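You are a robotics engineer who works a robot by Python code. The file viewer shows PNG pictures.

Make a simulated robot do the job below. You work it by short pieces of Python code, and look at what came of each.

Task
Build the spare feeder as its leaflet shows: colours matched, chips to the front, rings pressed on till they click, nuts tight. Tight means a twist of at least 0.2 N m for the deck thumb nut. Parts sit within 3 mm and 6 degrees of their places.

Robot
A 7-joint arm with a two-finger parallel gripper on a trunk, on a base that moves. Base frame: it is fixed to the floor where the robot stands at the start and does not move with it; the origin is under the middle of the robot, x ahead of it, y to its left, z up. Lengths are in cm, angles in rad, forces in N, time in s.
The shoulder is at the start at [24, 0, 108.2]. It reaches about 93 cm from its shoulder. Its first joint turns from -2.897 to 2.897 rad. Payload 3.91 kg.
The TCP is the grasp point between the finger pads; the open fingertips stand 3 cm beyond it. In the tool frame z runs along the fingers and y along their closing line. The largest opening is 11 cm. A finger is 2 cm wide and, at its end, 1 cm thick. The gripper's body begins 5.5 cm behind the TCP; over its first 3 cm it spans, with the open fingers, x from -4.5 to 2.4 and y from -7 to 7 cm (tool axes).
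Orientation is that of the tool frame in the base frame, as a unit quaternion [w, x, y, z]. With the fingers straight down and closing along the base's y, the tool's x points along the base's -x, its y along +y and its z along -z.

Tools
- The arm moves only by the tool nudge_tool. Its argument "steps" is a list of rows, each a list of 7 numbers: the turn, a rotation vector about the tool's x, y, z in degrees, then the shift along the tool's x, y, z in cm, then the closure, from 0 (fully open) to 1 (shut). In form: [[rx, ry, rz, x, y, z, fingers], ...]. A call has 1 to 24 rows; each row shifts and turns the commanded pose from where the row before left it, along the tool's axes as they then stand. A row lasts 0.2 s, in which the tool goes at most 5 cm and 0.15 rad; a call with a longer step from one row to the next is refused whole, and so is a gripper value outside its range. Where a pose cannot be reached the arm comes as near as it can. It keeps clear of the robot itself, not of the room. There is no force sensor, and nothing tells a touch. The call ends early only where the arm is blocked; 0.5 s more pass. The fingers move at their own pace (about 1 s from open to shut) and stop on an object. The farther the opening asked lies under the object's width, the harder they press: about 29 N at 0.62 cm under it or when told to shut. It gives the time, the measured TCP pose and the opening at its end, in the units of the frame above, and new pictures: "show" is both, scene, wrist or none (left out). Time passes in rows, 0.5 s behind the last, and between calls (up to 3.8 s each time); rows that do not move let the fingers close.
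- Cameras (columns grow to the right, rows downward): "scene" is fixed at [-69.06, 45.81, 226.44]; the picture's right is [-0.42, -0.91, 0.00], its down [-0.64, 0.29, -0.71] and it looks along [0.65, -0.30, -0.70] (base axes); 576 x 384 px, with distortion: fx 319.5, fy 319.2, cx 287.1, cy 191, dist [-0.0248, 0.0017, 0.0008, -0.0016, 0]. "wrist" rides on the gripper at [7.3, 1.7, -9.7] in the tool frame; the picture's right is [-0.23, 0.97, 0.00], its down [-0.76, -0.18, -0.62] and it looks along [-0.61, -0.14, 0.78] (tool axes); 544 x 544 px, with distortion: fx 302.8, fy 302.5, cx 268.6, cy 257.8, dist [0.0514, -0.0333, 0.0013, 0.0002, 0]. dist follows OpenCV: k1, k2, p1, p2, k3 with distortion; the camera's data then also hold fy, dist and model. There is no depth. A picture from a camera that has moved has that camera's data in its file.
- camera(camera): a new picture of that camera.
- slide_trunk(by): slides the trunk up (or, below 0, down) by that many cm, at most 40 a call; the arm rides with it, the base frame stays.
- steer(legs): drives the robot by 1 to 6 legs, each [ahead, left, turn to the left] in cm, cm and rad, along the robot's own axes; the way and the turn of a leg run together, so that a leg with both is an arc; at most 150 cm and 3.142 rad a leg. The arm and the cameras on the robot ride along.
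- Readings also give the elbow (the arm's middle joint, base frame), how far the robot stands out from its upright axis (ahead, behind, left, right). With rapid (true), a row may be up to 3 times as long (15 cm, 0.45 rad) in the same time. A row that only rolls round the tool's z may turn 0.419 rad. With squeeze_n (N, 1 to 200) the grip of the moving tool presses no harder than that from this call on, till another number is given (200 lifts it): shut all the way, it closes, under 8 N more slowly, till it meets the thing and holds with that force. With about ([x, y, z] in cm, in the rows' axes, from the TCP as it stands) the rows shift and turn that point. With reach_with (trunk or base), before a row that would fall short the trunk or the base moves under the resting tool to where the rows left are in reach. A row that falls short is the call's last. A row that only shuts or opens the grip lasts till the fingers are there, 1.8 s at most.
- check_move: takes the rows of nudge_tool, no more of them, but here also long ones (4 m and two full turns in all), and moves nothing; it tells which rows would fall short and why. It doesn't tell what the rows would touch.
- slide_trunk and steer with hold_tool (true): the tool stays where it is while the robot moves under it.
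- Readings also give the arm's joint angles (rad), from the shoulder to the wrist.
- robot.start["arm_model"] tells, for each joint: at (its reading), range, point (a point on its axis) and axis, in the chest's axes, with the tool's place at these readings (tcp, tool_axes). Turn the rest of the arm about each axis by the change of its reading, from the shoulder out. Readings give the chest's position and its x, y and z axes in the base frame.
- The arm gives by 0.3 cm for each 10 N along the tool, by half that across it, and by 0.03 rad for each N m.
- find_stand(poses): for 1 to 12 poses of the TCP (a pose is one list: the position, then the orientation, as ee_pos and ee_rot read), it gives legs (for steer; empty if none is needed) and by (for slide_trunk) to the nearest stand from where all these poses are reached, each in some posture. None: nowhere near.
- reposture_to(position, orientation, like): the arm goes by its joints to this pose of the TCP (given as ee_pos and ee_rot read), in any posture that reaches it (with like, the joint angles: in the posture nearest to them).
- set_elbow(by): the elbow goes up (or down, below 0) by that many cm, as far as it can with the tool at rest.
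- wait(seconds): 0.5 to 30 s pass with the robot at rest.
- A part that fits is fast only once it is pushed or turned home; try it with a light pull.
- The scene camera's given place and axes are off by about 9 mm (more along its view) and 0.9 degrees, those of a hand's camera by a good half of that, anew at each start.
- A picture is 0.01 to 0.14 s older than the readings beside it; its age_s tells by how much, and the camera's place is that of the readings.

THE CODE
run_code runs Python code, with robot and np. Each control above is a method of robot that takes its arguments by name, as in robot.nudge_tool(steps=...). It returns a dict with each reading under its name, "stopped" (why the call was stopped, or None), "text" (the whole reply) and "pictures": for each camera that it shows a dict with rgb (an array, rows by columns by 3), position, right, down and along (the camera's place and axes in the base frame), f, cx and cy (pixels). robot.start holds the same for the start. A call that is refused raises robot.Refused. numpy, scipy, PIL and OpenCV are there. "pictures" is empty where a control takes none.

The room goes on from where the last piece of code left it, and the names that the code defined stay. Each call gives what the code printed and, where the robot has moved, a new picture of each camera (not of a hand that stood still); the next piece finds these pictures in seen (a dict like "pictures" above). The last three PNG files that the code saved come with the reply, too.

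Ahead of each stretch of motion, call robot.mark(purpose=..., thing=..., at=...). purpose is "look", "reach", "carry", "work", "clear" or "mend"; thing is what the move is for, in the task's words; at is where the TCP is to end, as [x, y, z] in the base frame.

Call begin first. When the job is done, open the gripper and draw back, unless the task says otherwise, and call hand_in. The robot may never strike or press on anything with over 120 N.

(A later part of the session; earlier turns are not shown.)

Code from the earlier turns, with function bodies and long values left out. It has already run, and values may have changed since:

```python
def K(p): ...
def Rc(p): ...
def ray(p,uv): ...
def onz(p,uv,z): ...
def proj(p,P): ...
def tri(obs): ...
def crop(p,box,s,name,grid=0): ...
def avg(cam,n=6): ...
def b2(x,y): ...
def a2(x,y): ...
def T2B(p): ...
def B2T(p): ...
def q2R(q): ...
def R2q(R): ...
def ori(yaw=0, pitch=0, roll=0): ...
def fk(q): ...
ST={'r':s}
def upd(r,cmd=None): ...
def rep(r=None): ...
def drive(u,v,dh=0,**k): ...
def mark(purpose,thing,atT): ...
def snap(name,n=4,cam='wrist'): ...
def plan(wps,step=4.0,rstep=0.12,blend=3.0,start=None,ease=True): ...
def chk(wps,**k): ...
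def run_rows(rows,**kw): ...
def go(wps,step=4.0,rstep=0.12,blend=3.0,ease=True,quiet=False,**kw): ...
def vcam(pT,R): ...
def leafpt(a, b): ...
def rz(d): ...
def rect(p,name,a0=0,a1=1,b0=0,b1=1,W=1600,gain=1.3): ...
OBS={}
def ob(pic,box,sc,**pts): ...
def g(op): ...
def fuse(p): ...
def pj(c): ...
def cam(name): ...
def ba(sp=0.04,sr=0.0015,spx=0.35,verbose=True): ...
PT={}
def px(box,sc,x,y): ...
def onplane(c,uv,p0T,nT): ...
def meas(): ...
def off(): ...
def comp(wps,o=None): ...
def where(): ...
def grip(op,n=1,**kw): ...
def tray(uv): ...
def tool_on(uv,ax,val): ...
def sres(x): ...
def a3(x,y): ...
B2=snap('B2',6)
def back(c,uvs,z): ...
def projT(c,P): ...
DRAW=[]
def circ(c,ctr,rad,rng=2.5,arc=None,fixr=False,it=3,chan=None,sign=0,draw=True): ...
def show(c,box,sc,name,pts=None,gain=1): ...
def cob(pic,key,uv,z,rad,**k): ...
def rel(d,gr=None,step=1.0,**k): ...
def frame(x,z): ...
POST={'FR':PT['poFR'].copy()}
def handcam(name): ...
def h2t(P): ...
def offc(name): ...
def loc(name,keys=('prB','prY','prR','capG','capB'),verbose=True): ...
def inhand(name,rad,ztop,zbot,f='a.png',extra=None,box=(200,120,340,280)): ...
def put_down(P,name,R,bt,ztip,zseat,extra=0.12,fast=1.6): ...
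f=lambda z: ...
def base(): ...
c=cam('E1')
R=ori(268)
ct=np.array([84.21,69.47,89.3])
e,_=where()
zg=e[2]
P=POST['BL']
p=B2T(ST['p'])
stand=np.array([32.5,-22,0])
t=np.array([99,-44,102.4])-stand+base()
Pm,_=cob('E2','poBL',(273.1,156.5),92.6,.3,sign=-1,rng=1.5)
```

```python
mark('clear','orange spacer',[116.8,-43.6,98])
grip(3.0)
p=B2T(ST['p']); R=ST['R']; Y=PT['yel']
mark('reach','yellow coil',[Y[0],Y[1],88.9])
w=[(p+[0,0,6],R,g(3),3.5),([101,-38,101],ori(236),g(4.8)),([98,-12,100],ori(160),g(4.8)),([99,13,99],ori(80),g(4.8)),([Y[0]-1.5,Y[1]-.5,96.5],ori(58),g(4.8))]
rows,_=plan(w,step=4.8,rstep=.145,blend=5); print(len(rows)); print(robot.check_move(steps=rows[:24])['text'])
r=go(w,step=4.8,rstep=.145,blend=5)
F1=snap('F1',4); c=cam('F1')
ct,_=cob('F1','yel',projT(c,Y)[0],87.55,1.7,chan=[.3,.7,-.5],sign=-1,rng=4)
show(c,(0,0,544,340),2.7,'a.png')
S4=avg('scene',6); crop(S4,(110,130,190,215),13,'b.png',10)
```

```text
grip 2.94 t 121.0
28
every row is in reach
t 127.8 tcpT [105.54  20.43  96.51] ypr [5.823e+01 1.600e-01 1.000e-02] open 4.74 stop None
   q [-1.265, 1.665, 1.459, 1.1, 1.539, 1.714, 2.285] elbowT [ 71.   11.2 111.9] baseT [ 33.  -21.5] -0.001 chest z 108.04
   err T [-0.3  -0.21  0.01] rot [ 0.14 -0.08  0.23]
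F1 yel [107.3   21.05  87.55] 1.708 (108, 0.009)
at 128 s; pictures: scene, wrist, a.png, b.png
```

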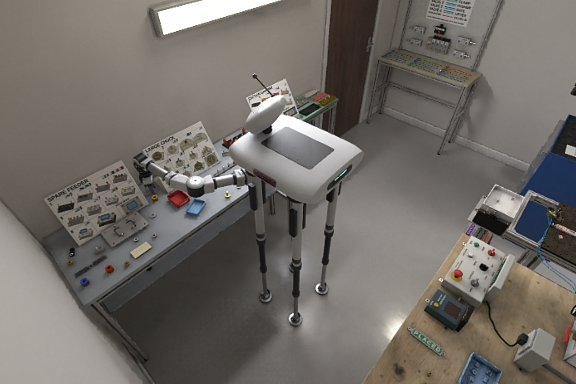

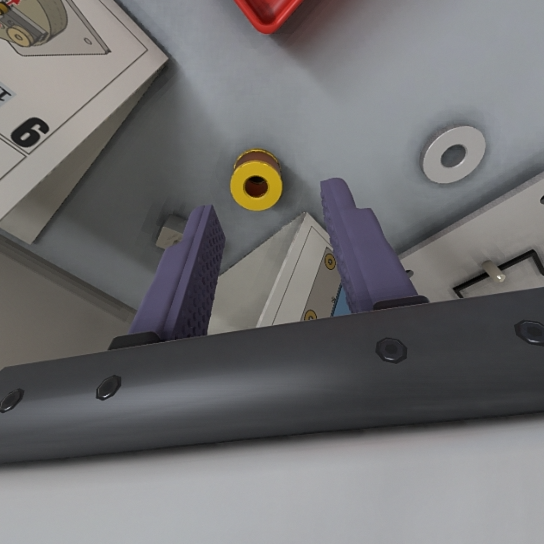

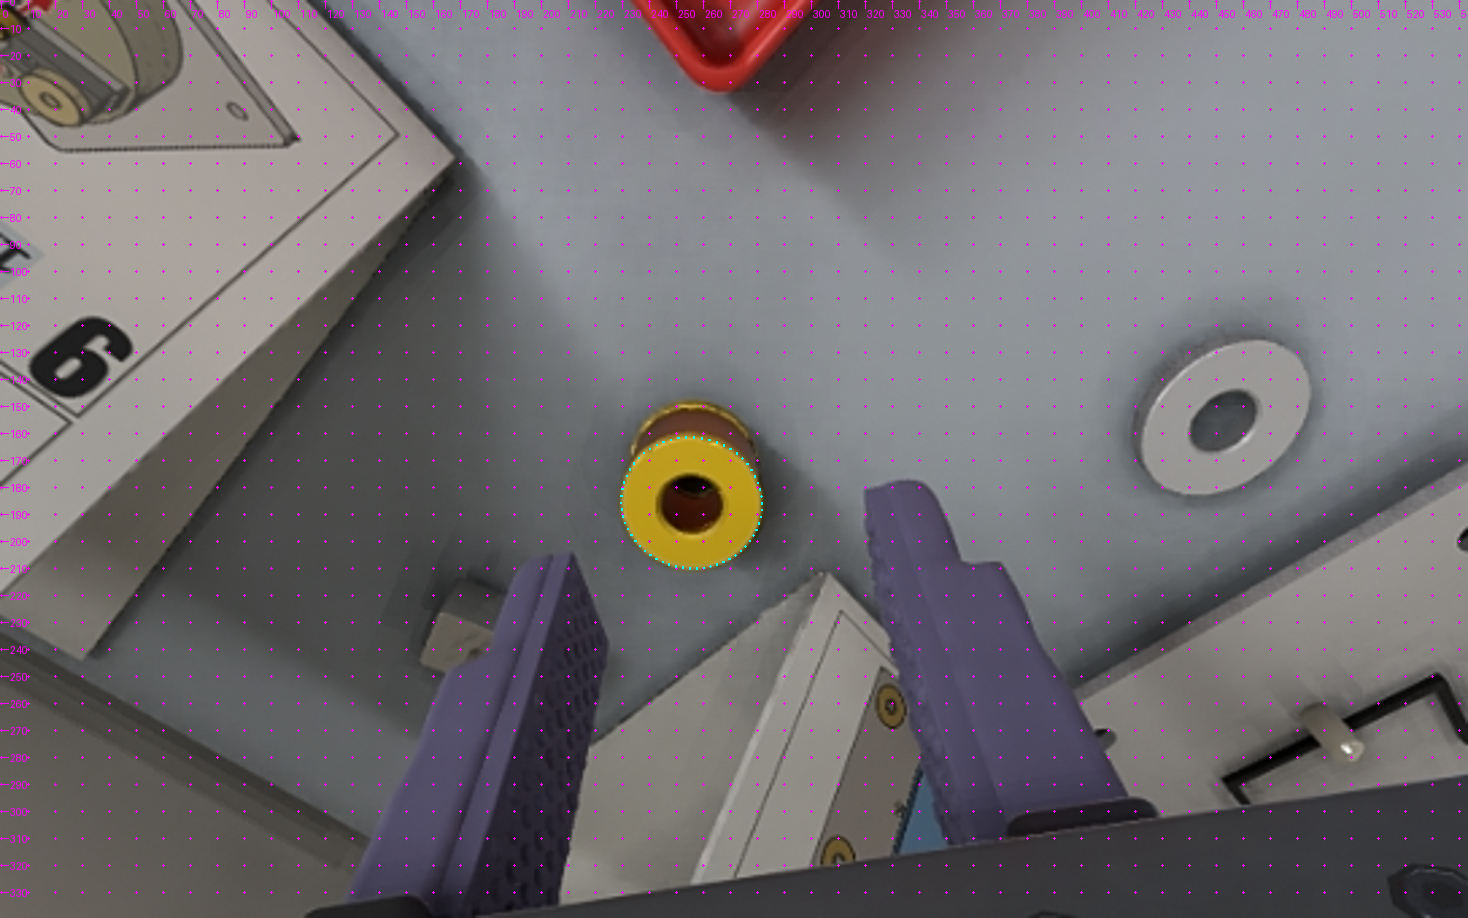

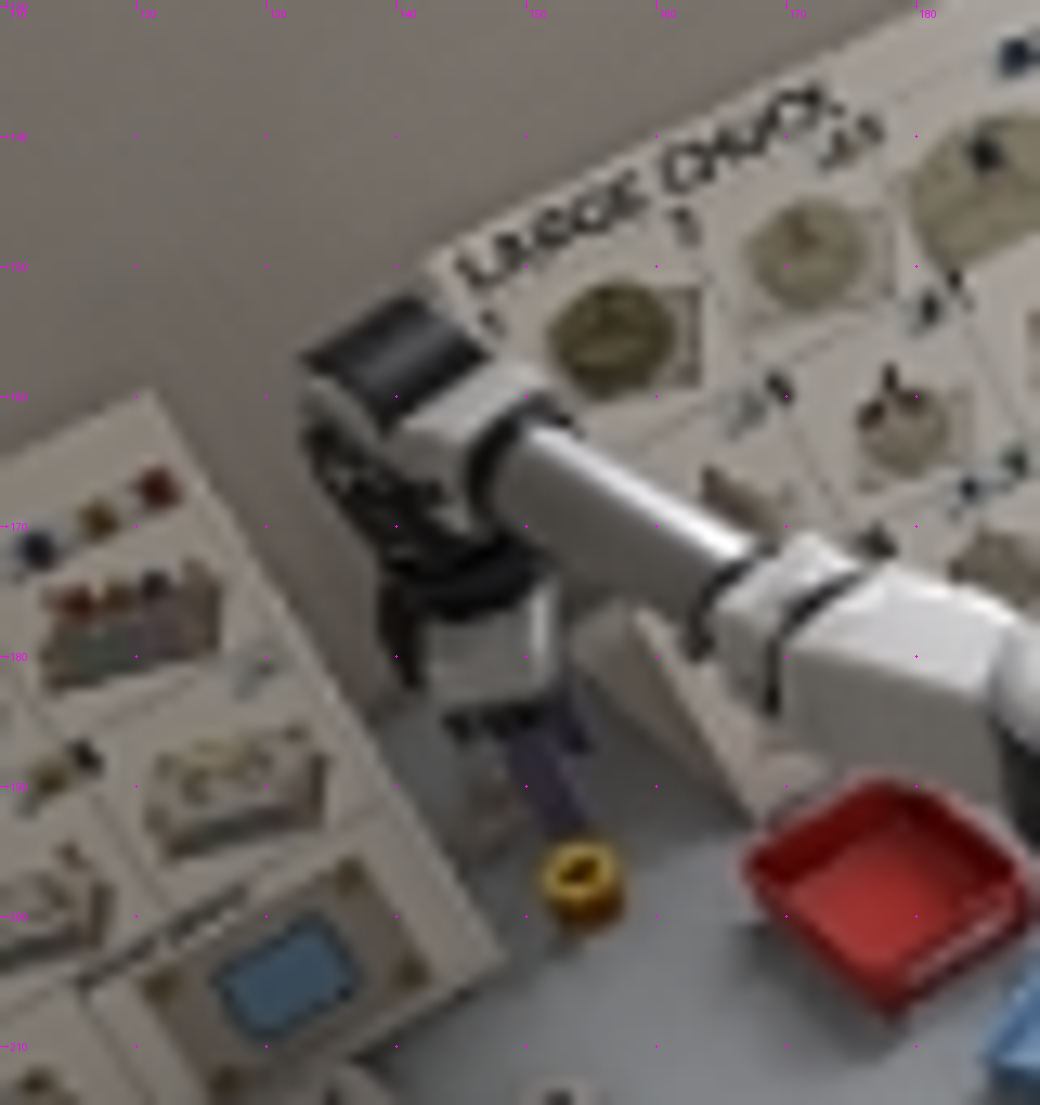

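```python
R=ori(58)
r=go(comp([([ct[0],ct[1],92.5],R,g(4.8)),([ct[0],ct[1],88.9],R,g(4.8),1.5)]),step=2.5)
e,_=where(); zg=e[2]
if not r['stopped']:
    grip(0)
    F2=snap('F2',3)
    PIN={'B':PT['prB'].copy(),'Y':PT['prY'].copy(),'R':PT['prR'].copy()}; print(PIN)
    P=PIN['Y']
    mark('carry','yellow coil',[P[0],P[1],90.4])
    p=B2T(ST['p']); o=off()
    w=[(p+[0,0,3],ST['R'],1,3),(p+[-8,-1,10],ST['R'],1)]+comp([([101,-34,101],ori(88),1),([P[0],P[1],99.5],ori(88),1)],o)
    r=go(w,step=4.8,blend=5); where()
    F3=snap('F3',5); loc('F3')
    tp,bt=inhand('F3',1.7,zg-87.55,zg-85.0,extra=projT(cam('F3'),[np.r_[P[:2],89.85]]),box=(190,110,350,300))
```

```text
t 129.3 tcpT [107.36  21.31  88.74] ypr [58.23  0.24  0.1 ] open 4.74 stop None
   q [-1.213, 1.567, 1.527, 1.021, 1.599, 1.606, 2.321] elbowT [ 72.7  10.8 108.2] baseT [ 33.  -21.5] -0.001 chest z 108.04
   err T [-0.27  0.06 -0.1 ] rot [ 0.44 -0.09  0.41]
   fused [107.34  21.26  88.81] [58.19  0.2   0.1 ]
   grip 3.18 t 130.3
{'B': array([113.1091938 , -57.48229636,  86.46904199]), 'Y': array([113.32063491, -52.68351873,  86.42631521]), 'R': array([113.48552419, -47.87041571,  86.41868635])}
t 135.1 tcpT [113.44 -52.7   99.49] ypr [87.95 -0.6  -0.13] open 3.18 stop None
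   q [-0.045, 1.829, 1.642, 1.073, 1.307, 1.625, 0.581] elbowT [ 91.8 -23.5 116.9] baseT [ 33.  -21.5] -0.001 chest z 107.85
   err T [-0.16  0.01 -0.02] rot [-0.2  -0.18  0.34]
   fused [113.43 -52.75  99.47] [87.98 -0.53 -0.1 ]
   loc [[-0.04, 0.08, 0.0], [0.01, 0.07, 0.0]] [113.41 -52.67  99.47]
   in hand top [0.1  0.   1.26] (99, 0.007) bottom [-0.01 -0.13  3.81] (53, 0.022)
at 135 s; pictures: scene, wrist, a.png
```

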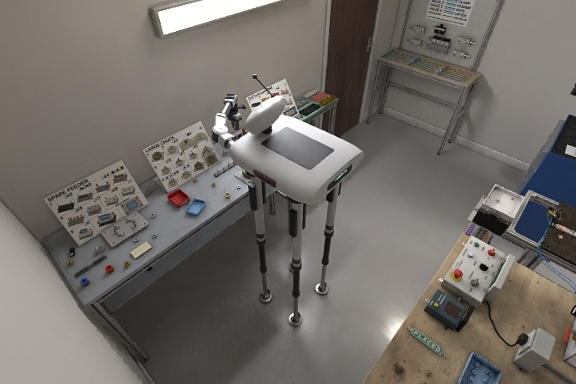

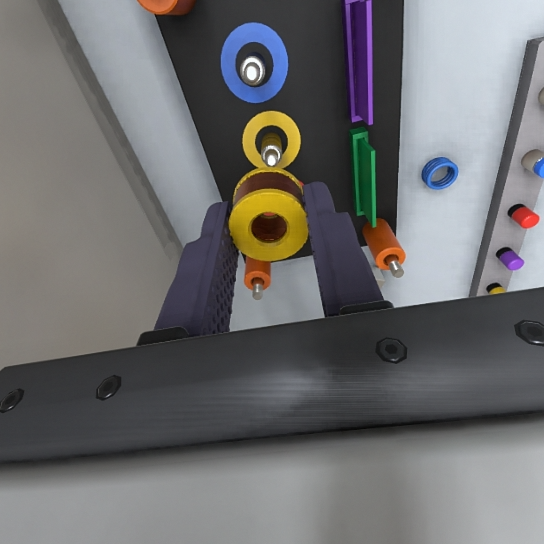

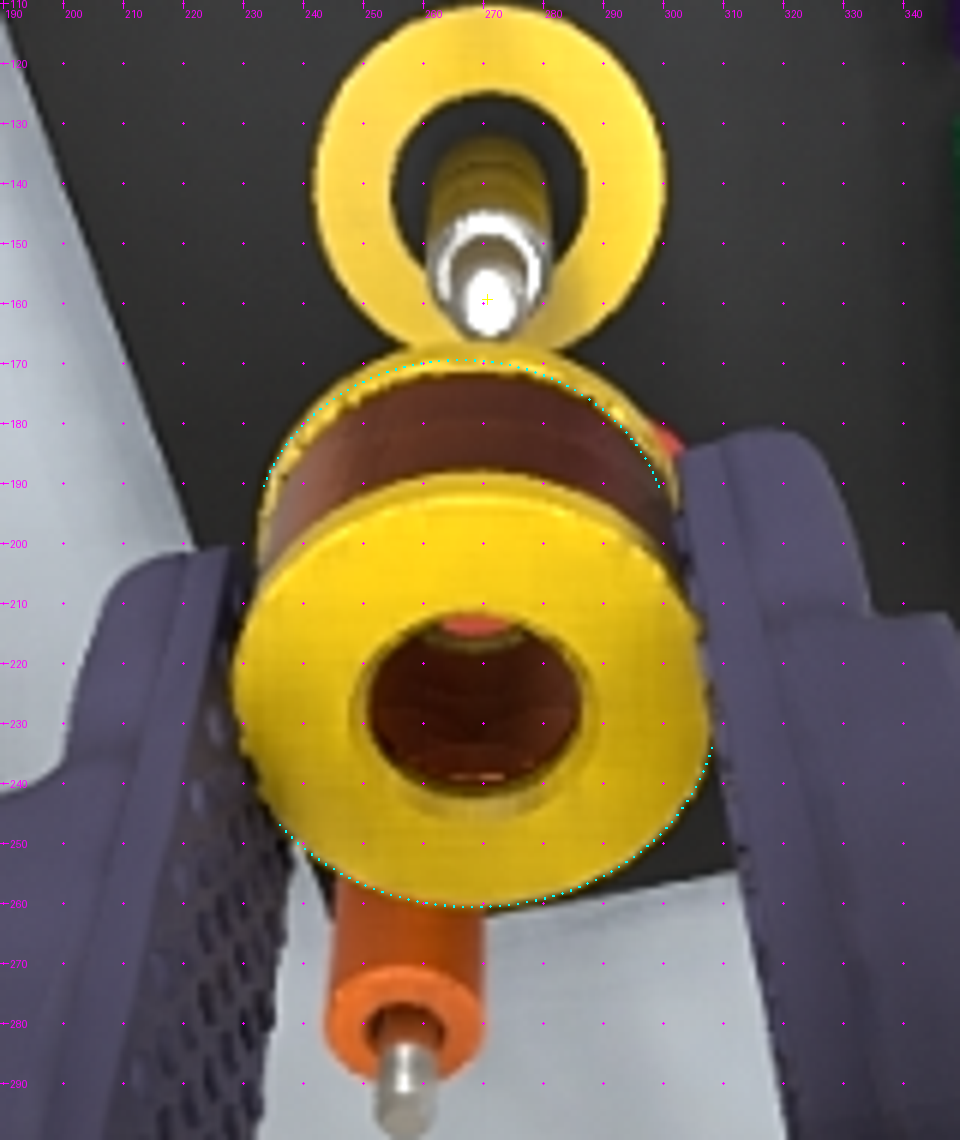

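```python
r=put_down(P,'F3',ori(88),[.14,0,3.81],89.6,86.45,fast=1.0)
F4=snap('F4',3)
```

```text
t 137.2 tcpT [113.47 -52.59  90.11] ypr [ 8.786e+01 -7.000e-02  5.100e-01] open 3.18 stop None
   q [-0.059, 1.712, 1.712, 1.129, 1.375, 1.508, 0.557] elbowT [ 92.6 -23.4 112.3] baseT [ 33.  -21.5] -0.001 chest z 107.85
   err T [-0.05 -0.02 -0.07] rot [-0.17  0.36  0.22]
   fused [113.47 -52.52  90.19] [ 8.786e+01 -6.000e-02  5.200e-01]
at 137 s; pictures: scene, wrist
```

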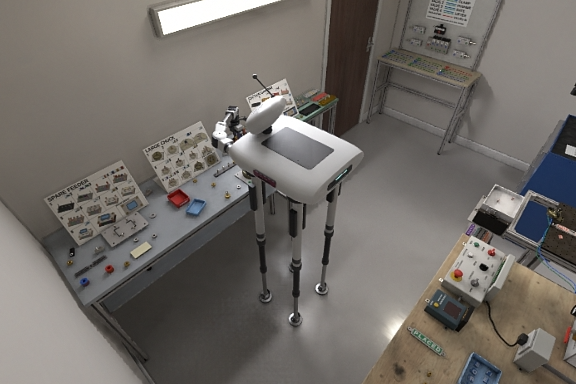

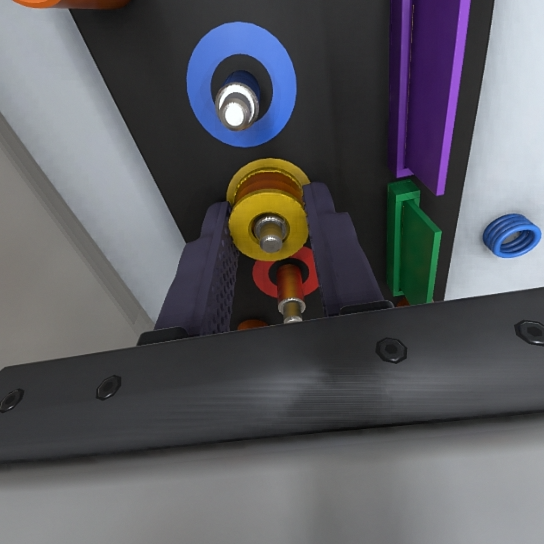

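```python
def leave(thing,op,up=6.5):
    p=B2T(ST['p']); mark('clear',thing,p+[0,0,up]); grip(op); return [(p+[0,0,up],ST['R'],g(op),3.5)]
def travel(w,tgt,R,gr,stand,via=()):
    """arm to its posture for the next stand, then drive there"""
    stand=np.array([stand[0],stand[1],0.]); t=np.array(tgt,float)-stand+base()
    r=go(list(w)+list(via)+[(t,R,gr)],step=4.8,rstep=.14,blend=5)
    if r['stopped']: return r
    return drive(*stand[:2])
w=leave('yellow coil',4.4,7.5)
X=PT['red']; R=ori(88)
mark('reach','red coil',[X[0],X[1],88.9])
r=travel(w,[X[0],X[1]-1,97.5],R,g(4.8),(31.5,7),via=[([101,-37,100],R,g(4.8))])
G1=snap('G1',4); c=cam('G1')
ct,_=cob('G1','red',projT(c,X)[0],87.55,1.7,chan=[1,-.5,-.5],sign=-1,rng=4)
show(c,(0,0,544,340),2.7,'a.png')
```

```text
grip 4.4 t 137.9
t 143.0 tcpT [82.35 34.16 97.56] ypr [88.11 -0.13 -0.22] open 4.8 stop None
   q [-1.777, 1.679, 1.442, 1.26, 1.503, 1.726, 2.107] elbowT [ 53.2  13.9 112.2] baseT [ 33.  -21.5] -0.001 chest z 107.85
   err T [-0.38 -0.26  0.06] rot [-0.13 -0.22  0.11]
t 145.9 tcpT [80.83 62.68 97.5 ] ypr [ 8.836e+01  3.000e-02 -2.500e-01] open 4.8 stop None
   q [-1.777, 1.681, 1.442, 1.262, 1.504, 1.724, 2.105] elbowT [ 51.5  42.6 112. ] baseT [31.3  7. ] 0.003 chest z 107.84
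G1 red [81.22 63.88 87.55] 1.714 (96, 0.011)
at 146 s; pictures: scene, wrist, a.png
```

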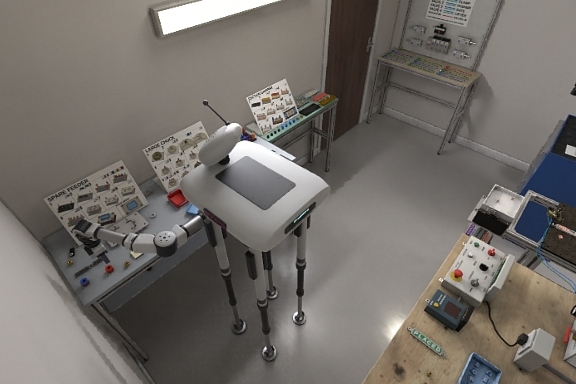

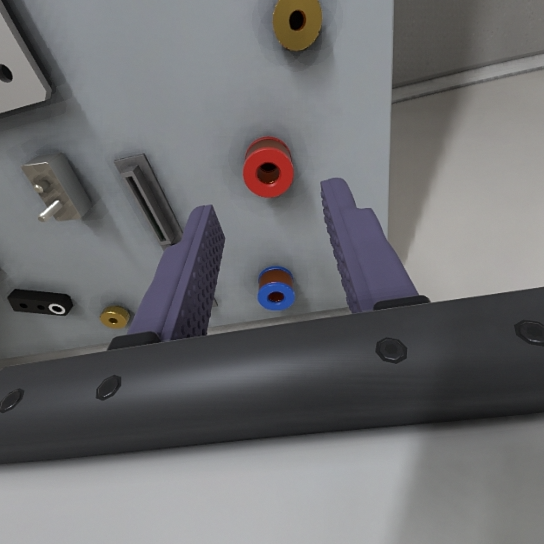

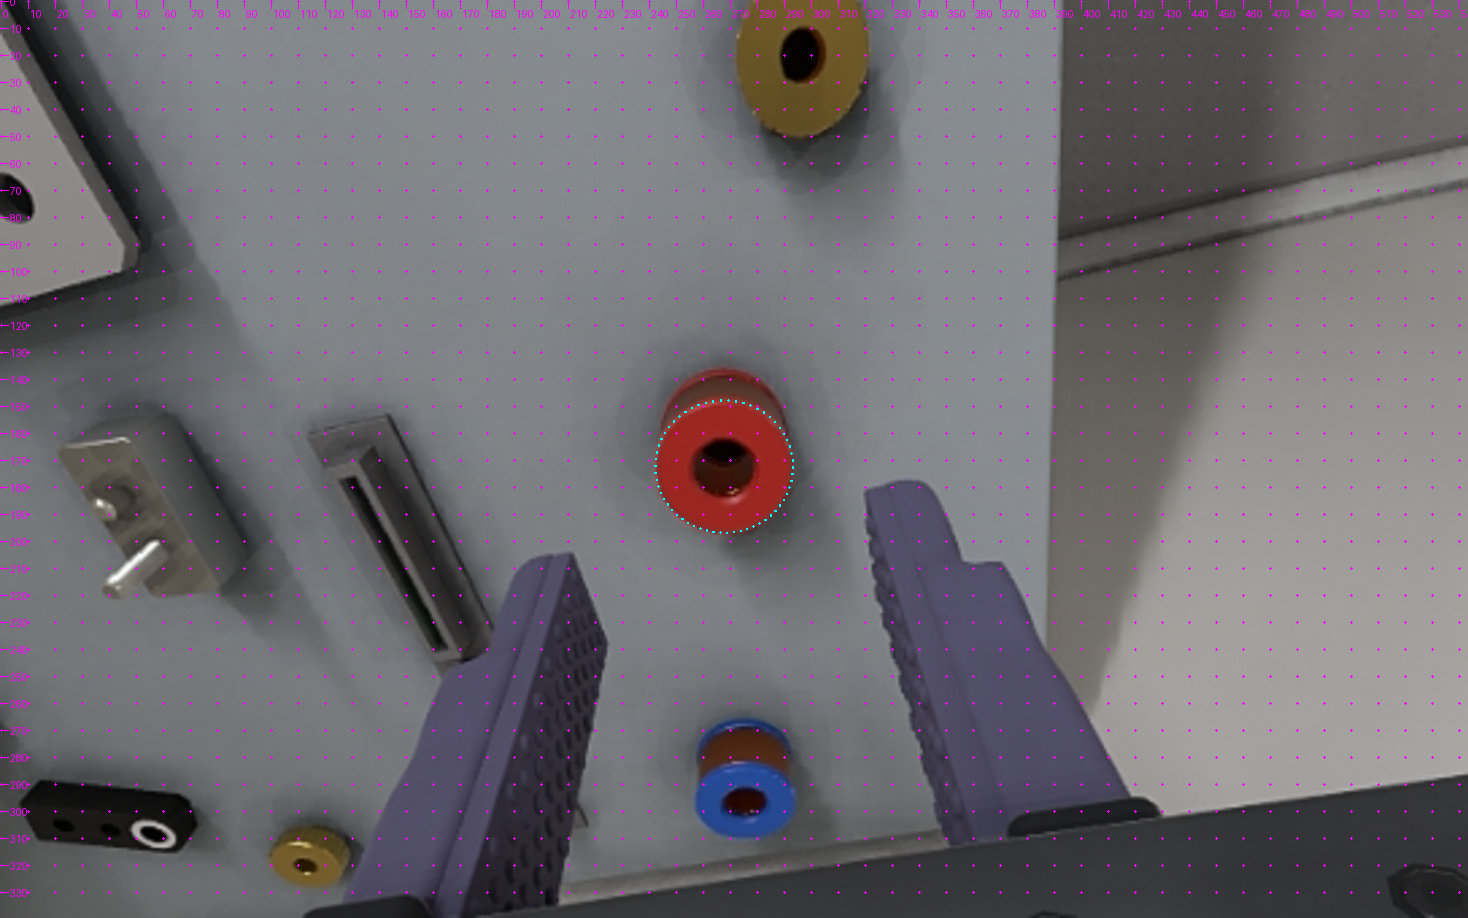

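```python
print('wall',back(c,[(392,89),(543,51)],0).round(1),[back(c,[(392,103),(543,67)],z).round(1) for z in (8,10)])
ob('G1',(0,0),2.7,nutB=(306,866),nutA=(803,55))
def pick(ct,zt,R,op,zmid=3.5):
    r=go(comp([([ct[0],ct[1],zt+zmid],R,g(op)),([ct[0],ct[1],zt],R,g(op),1.4)]),step=2.5)
    e,_=where()
    if r['stopped']: raise RuntimeError('stopped')
    grip(0); return e
def carry(tgt,R,stand,lift=10.5,pre=(100,None,101.5)):
    p=B2T(ST['p'])
    w=[(p+[0,0,3],ST['R'],1,3),(p+[0,-2,lift],ST['R'],1)]
    r=travel(w,[pre[0],tgt[1]+3 if pre[1] is None else pre[1],pre[2]],R,1,stand)
    r=go(comp([(tgt,R,1)]),step=4.5); where(); return r
e=pick(ct,88.95,R,4.8); zg=e[2]
P=PIN['R']; mark('carry','red coil',[P[0],P[1],90.4])
r=carry([P[0],P[1],99.5],R,(33,-21.5))
G2=snap('G2',5); loc('G2',keys=('prB','prR','capG','capB'))
tp,bt=inhand('G2',1.7,zg-87.55,zg-85.0,extra=projT(cam('G2'),[np.r_[P[:2],89.85]]),box=(190,110,350,300))
```

```text
wall [[47.  83.3  0. ]
 [ 4.3 83.9  0. ]] [array([[49.4, 85. ,  8. ],
       [ 9. , 86. ,  8. ]]), array([[49.9, 84.4, 10. ],
       [10.4, 85.3, 10. ]])]
t 147.4 tcpT [81.19 64.03 88.88] ypr [ 8.795e+01 -1.000e-01 -6.000e-02] open 4.8 stop None
   q [-1.763, 1.571, 1.529, 1.239, 1.585, 1.609, 2.135] elbowT [ 52.1  42.9 108.3] baseT [31.3  7. ] 0.003 chest z 107.9
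   err T [-0.04  0.19  0.05] rot [ 0.   -0.02 -0.06]
   fused [81.14 64.05 88.89] [ 8.791e+01 -7.000e-02 -6.000e-02]
   grip 3.18 t 148.6
t 153.3 tcpT [ 98.45 -16.15 101.45] ypr [ 8.795e+01 -1.000e-01 -6.000e-02] open 3.18 stop None
   q [-0.438, 1.88, 1.457, 1.782, 1.246, 1.613, 0.244] elbowT [ 87.8  18.4 119.6] baseT [31.3  7. ] 0.003 chest z 108.0
   err T [ 0.12  0.19 -0.05] rot [-0.1  -0.06 -0.05]
t 156.2 tcpT [ 99.94 -44.94 101.43] ypr [ 8.754e+01 -3.000e-02 -1.600e-01] open 3.18 stop None
   q [-0.442, 1.88, 1.456, 1.782, 1.246, 1.613, 0.244] elbowT [ 89.4 -10.5 119.5] baseT [ 32.9 -21.3] 0.003 chest z 108.05
t 157.7 tcpT [113.5  -47.93  99.45] ypr [8.811e+01 3.000e-02 1.600e-01] open 3.18 stop None
   q [-0.183, 1.808, 1.583, 1.201, 1.342, 1.648, 0.578] elbowT [ 92.1 -18.9 116.4] baseT [ 32.9 -21.4] 0.003 chest z 108.06
   err T [ 0.02 -0.07  0.02] rot [0.05 0.18 0.17]
   fused [113.52 -47.89  99.37] [8.813e+01 6.000e-02 2.500e-01]
   loc [[-0.03, -0.06, 0.0]] [113.49 -47.94  99.37]
   in hand top [ 0.05 -0.    1.34] (117, 0.003) bottom [ 0.07 -0.    3.89] (102, 0.005)
at 158 s; pictures: scene, wrist, a.png
```

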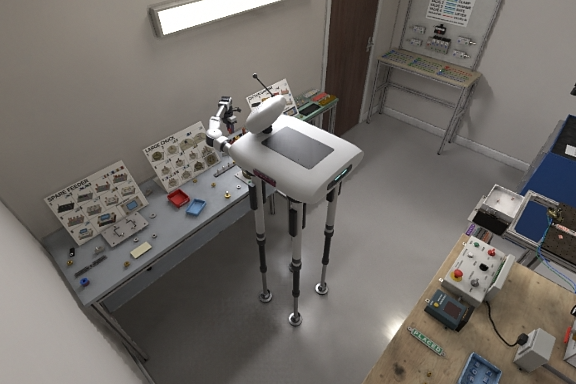

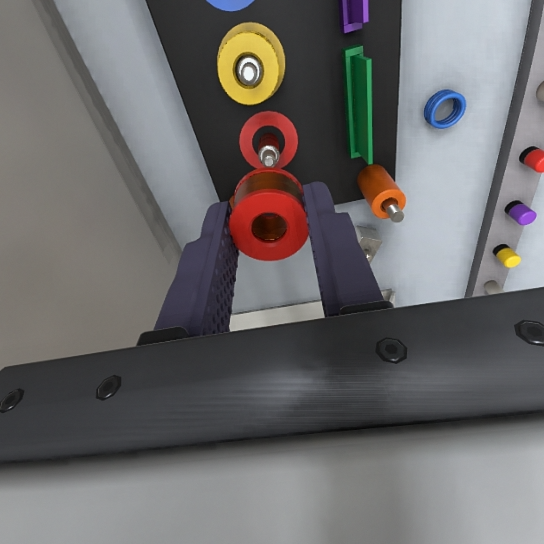

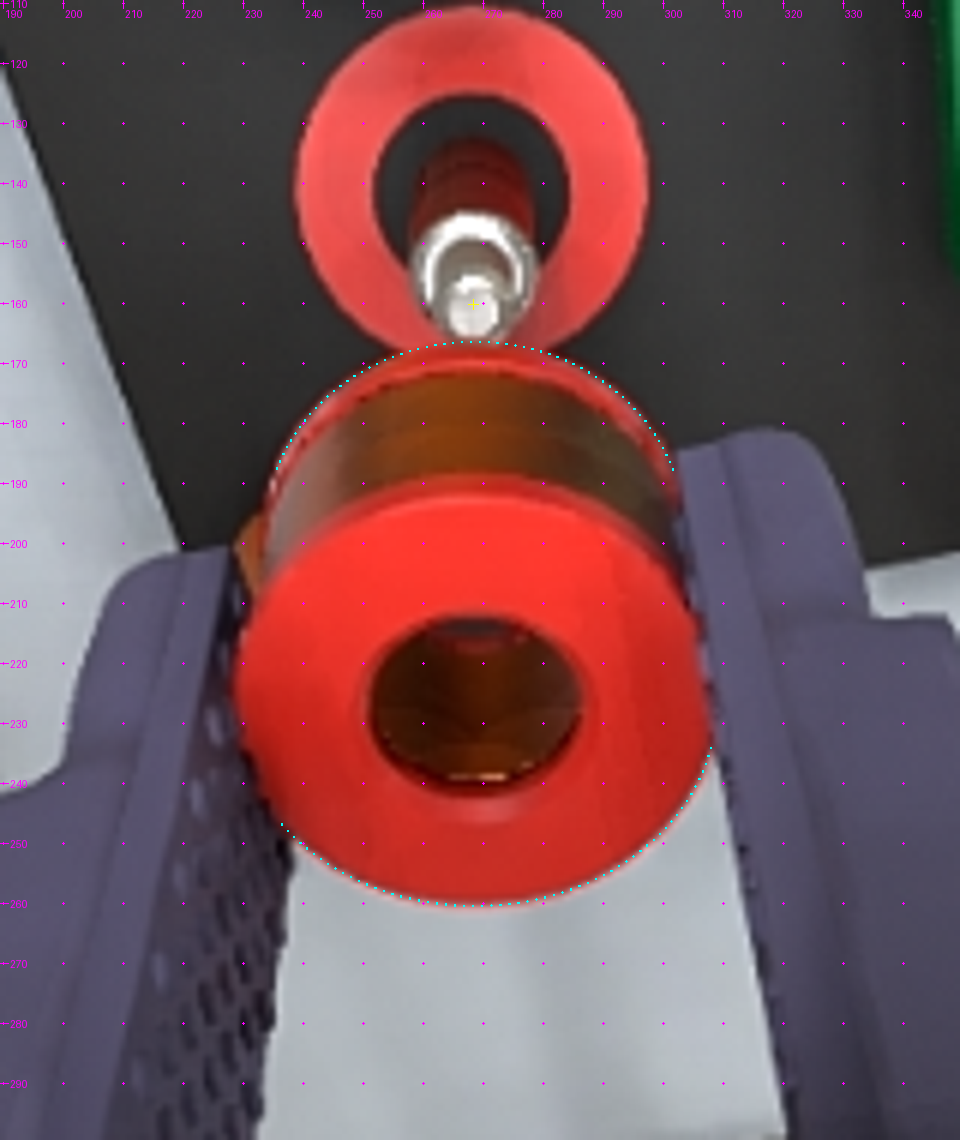

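```python
r=put_down(P,'G2',ori(88),[.09,0,3.87],89.6,86.45,fast=1.0)
G3=snap('G3',2); crop(G3,(150,60,400,330),3,'b.png')
e,_=meas()
if abs(B2T(e)[2]-90.3)<0.3:
    w=leave('red coil',4.4,7.5)
    X=PT['blue']; R=ori(88)
    mark('reach','blue coil',[X[0],X[1],88.9])
    r=travel(w,[X[0],X[1]-2,97.5],R,g(4.8),(31.5,17),via=[([101,-35,100],R,g(4.8))])
    G4=snap('G4',4); c=cam('G4')
    ct,_=cob('G4','blue',projT(c,X)[0],87.55,1.7,chan=[-.5,-.3,1],sign=-1,rng=4)
    show(c,(0,0,544,340),2.7,'a.png')
```

```text
t 159.8 tcpT [113.43 -47.75  90.29] ypr [87.95 -0.35 -0.1 ] open 3.18 stop None
   q [-0.208, 1.695, 1.662, 1.271, 1.424, 1.517, 0.55] elbowT [ 92.5 -18.1 112.3] baseT [ 32.9 -21.4] 0.003 chest z 108.06
   err T [-0.05 -0.05  0.04] rot [-0.27  0.19  0.14]
   fused [113.48 -47.76  90.33] [ 8.806e+01 -2.800e-01 -8.000e-02]
   grip 4.4 t 160.8
t 165.8 tcpT [84.7  34.92 97.55] ypr [ 8.811e+01 -6.000e-02  1.000e-01] open 4.79 stop None
   q [-1.703, 1.691, 1.471, 1.159, 1.499, 1.714, 2.136] elbowT [ 55.7  14.1 112.6] baseT [ 32.9 -21.4] 0.003 chest z 108.12
   err T [-0.2  -0.28  0.05] rot [-0.06  0.1   0.11]
t 169.4 tcpT [83.68 73.58 97.73] ypr [87.95 -0.    0.  ] open 4.79 stop None
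   q [-1.703, 1.693, 1.471, 1.161, 1.499, 1.712, 2.133] elbowT [ 54.5  52.6 112.7] baseT [31.7 16.7] 0.002 chest z 108.02
G4 blue [83.58 75.63 87.55] 1.727 (92, 0.015)
at 169 s; pictures: scene, wrist, b.png, a.png
```

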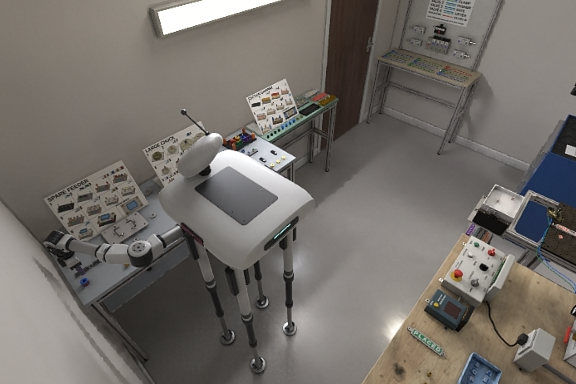

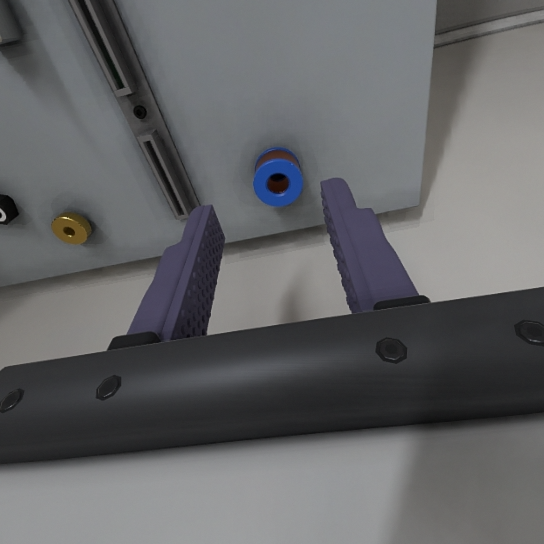

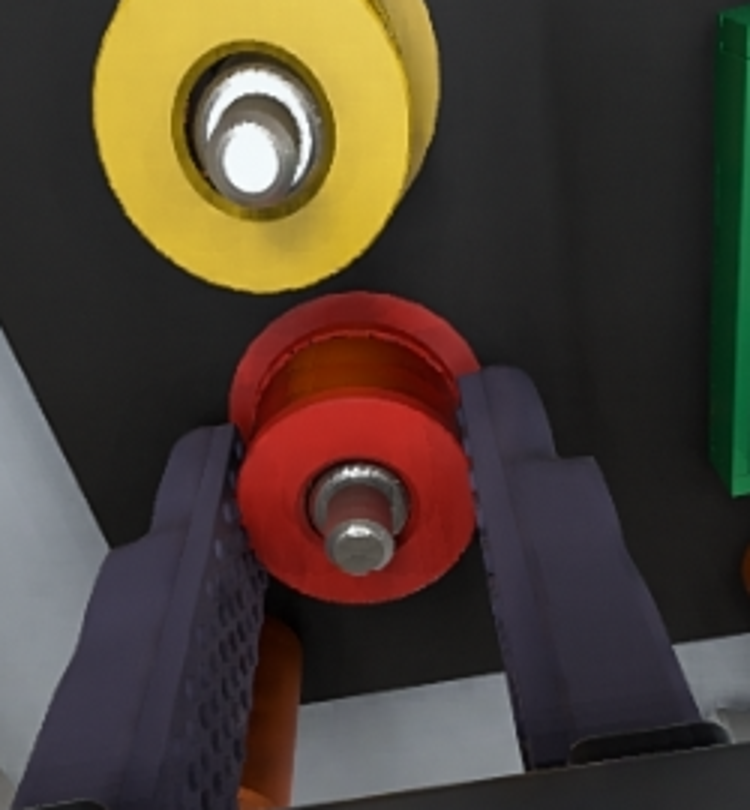

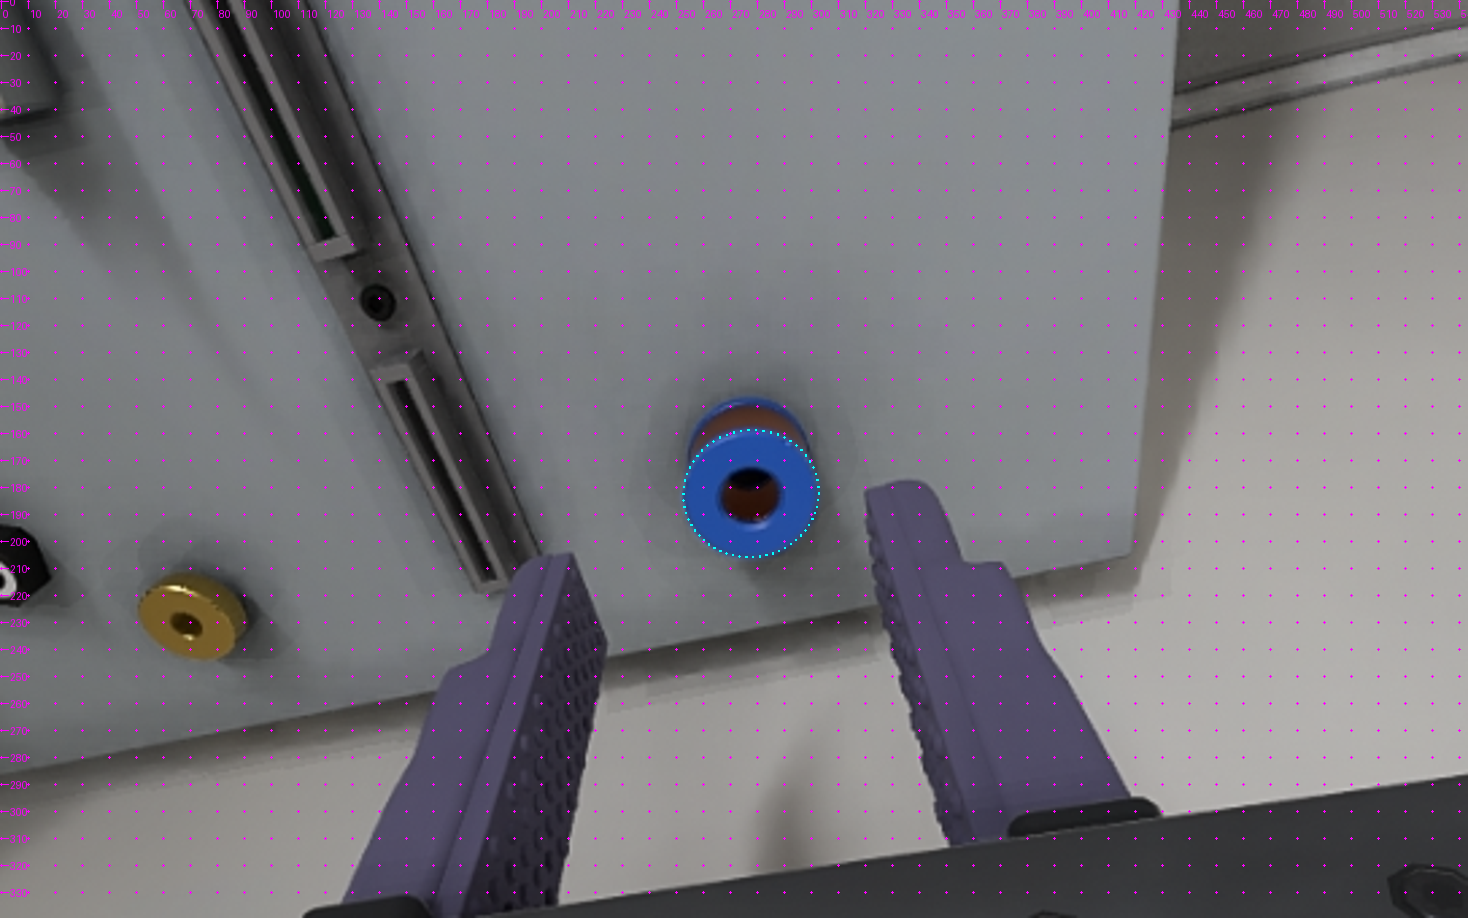

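```python
ob('G4',(0,0),2.7,nutB=(187,625))
e=pick([ct[0],ct[1]-.08],88.95,R,4.8); zg=e[2]
P=PIN['B']; mark('carry','blue coil',[P[0],P[1],90.4])
r=carry([P[0],P[1],99.5],R,(33,-25))
G5=snap('G5',5); loc('G5',keys=('prB','capG','capB'))
tp,bt=inhand('G5',1.7,zg-87.55,zg-85.0,extra=projT(cam('G5'),[np.r_[P[:2],89.9]]),box=(190,110,350,300))
```

```text
t 170.9 tcpT [83.56 75.52 88.89] ypr [87.95 -0.    0.  ] open 4.79 stop None
   q [-1.684, 1.581, 1.55, 1.105, 1.571, 1.595, 2.183] elbowT [ 55.1  53.1 108.7] baseT [31.7 16.7] 0.002 chest z 108.23
   err T [-0.02 -0.   -0.13] rot [ 0.04  0.06 -0.06]
   fused [83.55 75.55 88.86] [ 8.798e+01 -3.000e-02  9.000e-02]
   grip 3.2 t 171.7
t 176.5 tcpT [ 98.66 -12.91 101.56] ypr [87.95  0.19  0.13] open 3.2 stop None
   q [-0.26, 1.887, 1.504, 1.649, 1.25, 1.611, 0.197] elbowT [ 89.6  22.  119.5] baseT [31.7 16.7] 0.002 chest z 108.28
   err T [-0.04 -0.17  0.06] rot [ 0.19  0.12 -0.05]
t 180.2 tcpT [ 99.82 -54.88 101.61] ypr [8.795e+01 3.000e-02 1.600e-01] open 3.2 stop None
   q [-0.262, 1.885, 1.504, 1.651, 1.25, 1.609, 0.197] elbowT [ 90.7 -20.  119.5] baseT [ 32.7 -25.1] -0.001 chest z 108.24
t 181.7 tcpT [113.17 -57.36  99.62] ypr [8.795e+01 3.000e-02 1.600e-01] open 3.2 stop None
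   q [-0.017, 1.806, 1.614, 1.045, 1.344, 1.651, 0.571] elbowT [ 92.1 -28.4 116.3] baseT [ 32.7 -25. ] -0.001 chest z 108.25
   err T [0.12 0.09 0.05] rot [0.06 0.06 0.03]
   fused [113.13 -57.39  99.67] [8.797e+01 5.000e-02 1.100e-01]
   loc [[-0.03, -0.07, 0.0]] [113.09 -57.46  99.67]
   in hand top [-0.01  0.01  1.31] (105, 0.009) bottom [-0.02  0.01  3.86] (94, 0.005)
at 182 s; pictures: scene, wrist, a.png
```

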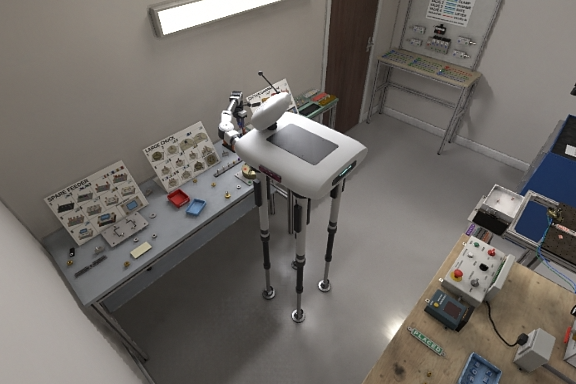

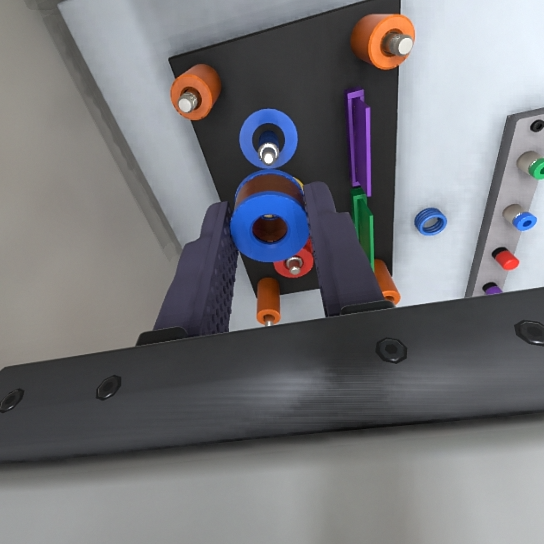

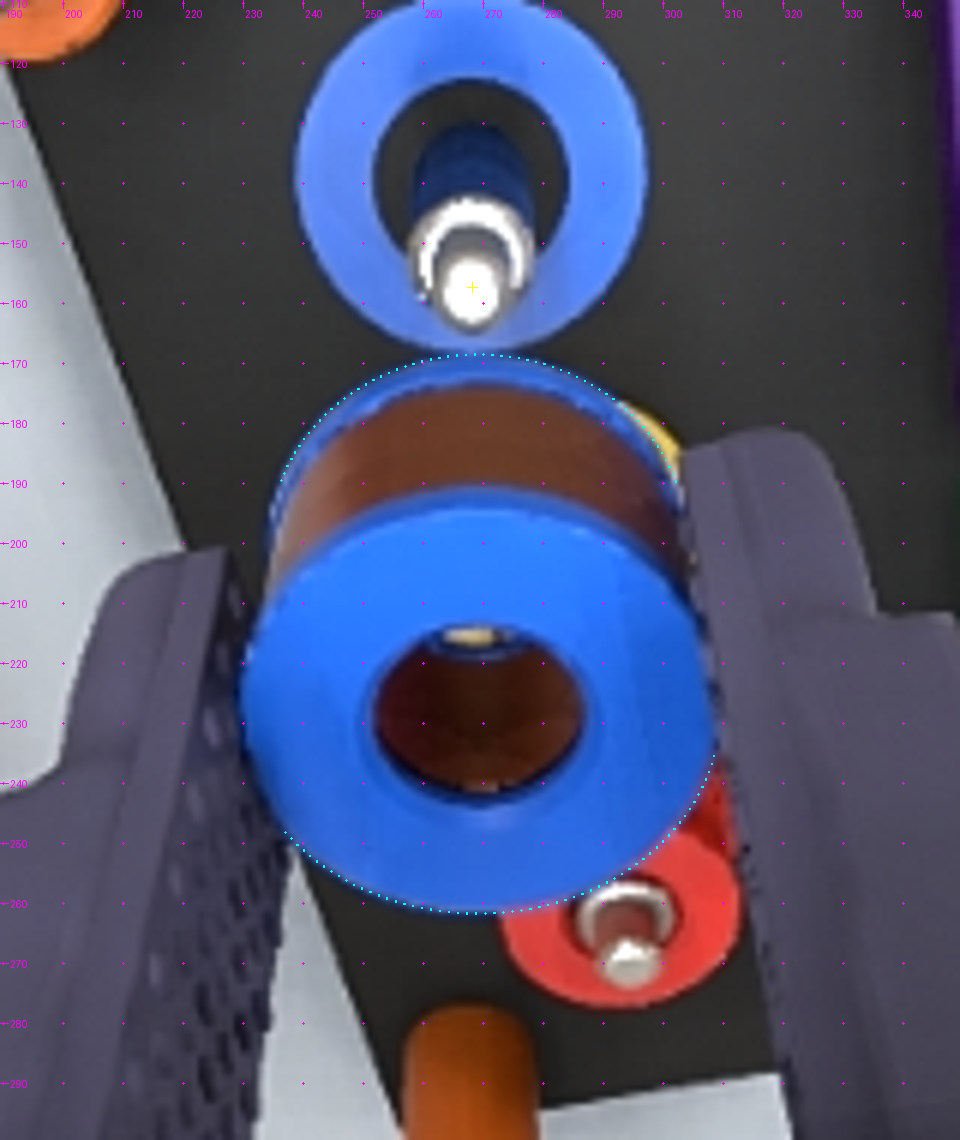

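```python
r=put_down(P,'G5',ori(88),[-.01,0,3.86],89.6,86.45,fast=1.0)
G6=snap('G6',2); crop(G6,(150,60,400,330),3,'b.png')
X=back(cam('w0'),[(521,169)],86.1)[0]; print(X)
e,_=meas()
if abs(B2T(e)[2]-90.3)<0.3:
    w=leave('blue coil',4.4,7.5)
    R=ori(88)
    mark('reach','ring',[X[0],X[1],88.3])
    stand=np.array([31,-40,0]); t=np.array([X[0]+.5,X[1]-1,96.5])-stand+base()
    w2=w+[([101,-45,100],R,g(3.8)),(t,R,g(3.8))]
    chk(w2,step=4.8,blend=5)
```

```text
t 183.9 tcpT [113.07 -57.4   90.31] ypr [87.95 -0.    0.  ] open 3.19 stop None
   q [-0.035, 1.688, 1.684, 1.108, 1.414, 1.522, 0.539] elbowT [ 92.6 -27.7 111.7] baseT [ 32.7 -25. ] -0.001 chest z 108.27
   err T [0.01 0.08 0.22] rot [ 0.08  0.01 -0.01]
   fused [113.12 -57.42  90.29] [ 8.8e+01 -1.0e-02  7.0e-02]
[ 76.0453035  -19.50545836  86.1       ]
   grip 4.42 t 184.7
17 every row is in reach
at 185 s; pictures: scene, wrist, b.png
```

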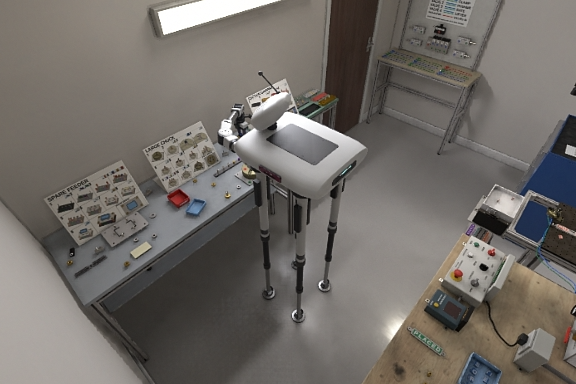

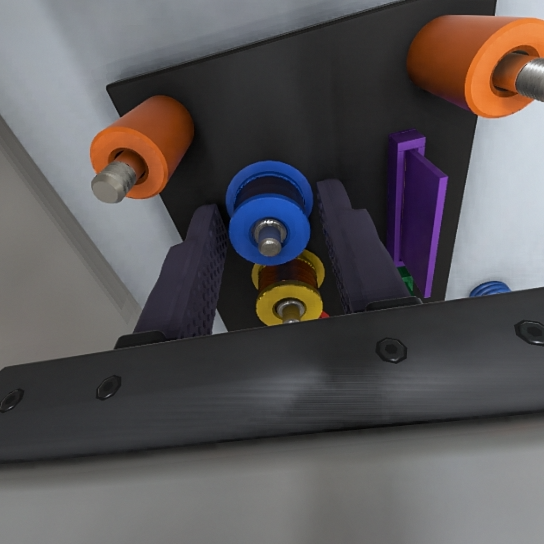

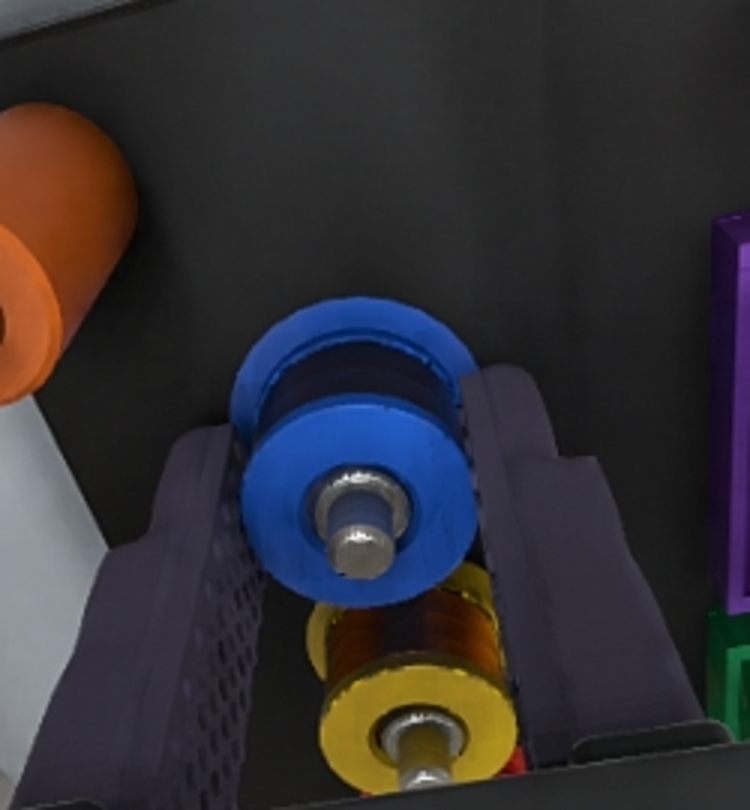

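```python
r=travel(w,[X[0]+.5,X[1]-1,96.5],R,g(3.8),(31,-40),via=[([101,-45,100],R,g(3.8))])
H1=snap('H1',5); c=cam('H1')
ct,rr=cob('H1','ring3',projT(c,X)[0],86.1,.45,rng=4)
ct2,rr2=cob('H1','ring3',projT(c,ct)[0],86.1,1.25,rng=3)
show(c,(200,100,340,230),8,'a.png')
for n,k in [('V2','ring1'),('D4','ring2')]:
    cob(n,k,OBS[k][n],86.1,.45,rng=3); cob(n,k,OBS[k][n],86.1,1.25,rng=3)
DRAW.clear()
```

```text
t 188.7 tcpT [78.26 -5.38 96.3 ] ypr [ 8.795e+01 -1.000e-01 -6.000e-02] open 3.82 stop None
   q [-1.99, 1.627, 1.286, 2.468, 1.309, 1.698, 1.101] elbowT [ 45.6   9.2 111.7] baseT [ 32.7 -25. ] -0.001 chest z 108.34
   err T [ 0.01  0.16 -0.2 ] rot [-0.1  -0.06 -0.05]
t 190.6 tcpT [ 76.54 -20.57  96.62] ypr [ 8.795e+01 -1.000e-01 -6.000e-02] open 3.82 stop None
   q [-1.99, 1.628, 1.286, 2.468, 1.309, 1.698, 1.1] elbowT [ 43.7  -6.6 111.3] baseT [ 31.2 -40. ] -0.003 chest z 108.29
H1 ring3 [ 76.25 -19.41  86.1 ] 0.516 (113, 0.007)
H1 ring3 [ 76.24 -19.39  86.1 ] 1.294 (119, 0.007)
V2 ring1 [88.26 45.16 86.1 ] 0.539 (120, 0.008)
V2 ring1 [88.27 45.17 86.1 ] 1.278 (119, 0.009)
D4 ring2 [83.04 37.21 86.1 ] 0.502 (109, 0.009)
D4 ring2 [83.03 37.22 86.1 ] 1.293 (114, 0.009)
at 191 s; pictures: scene, wrist, a.png
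```

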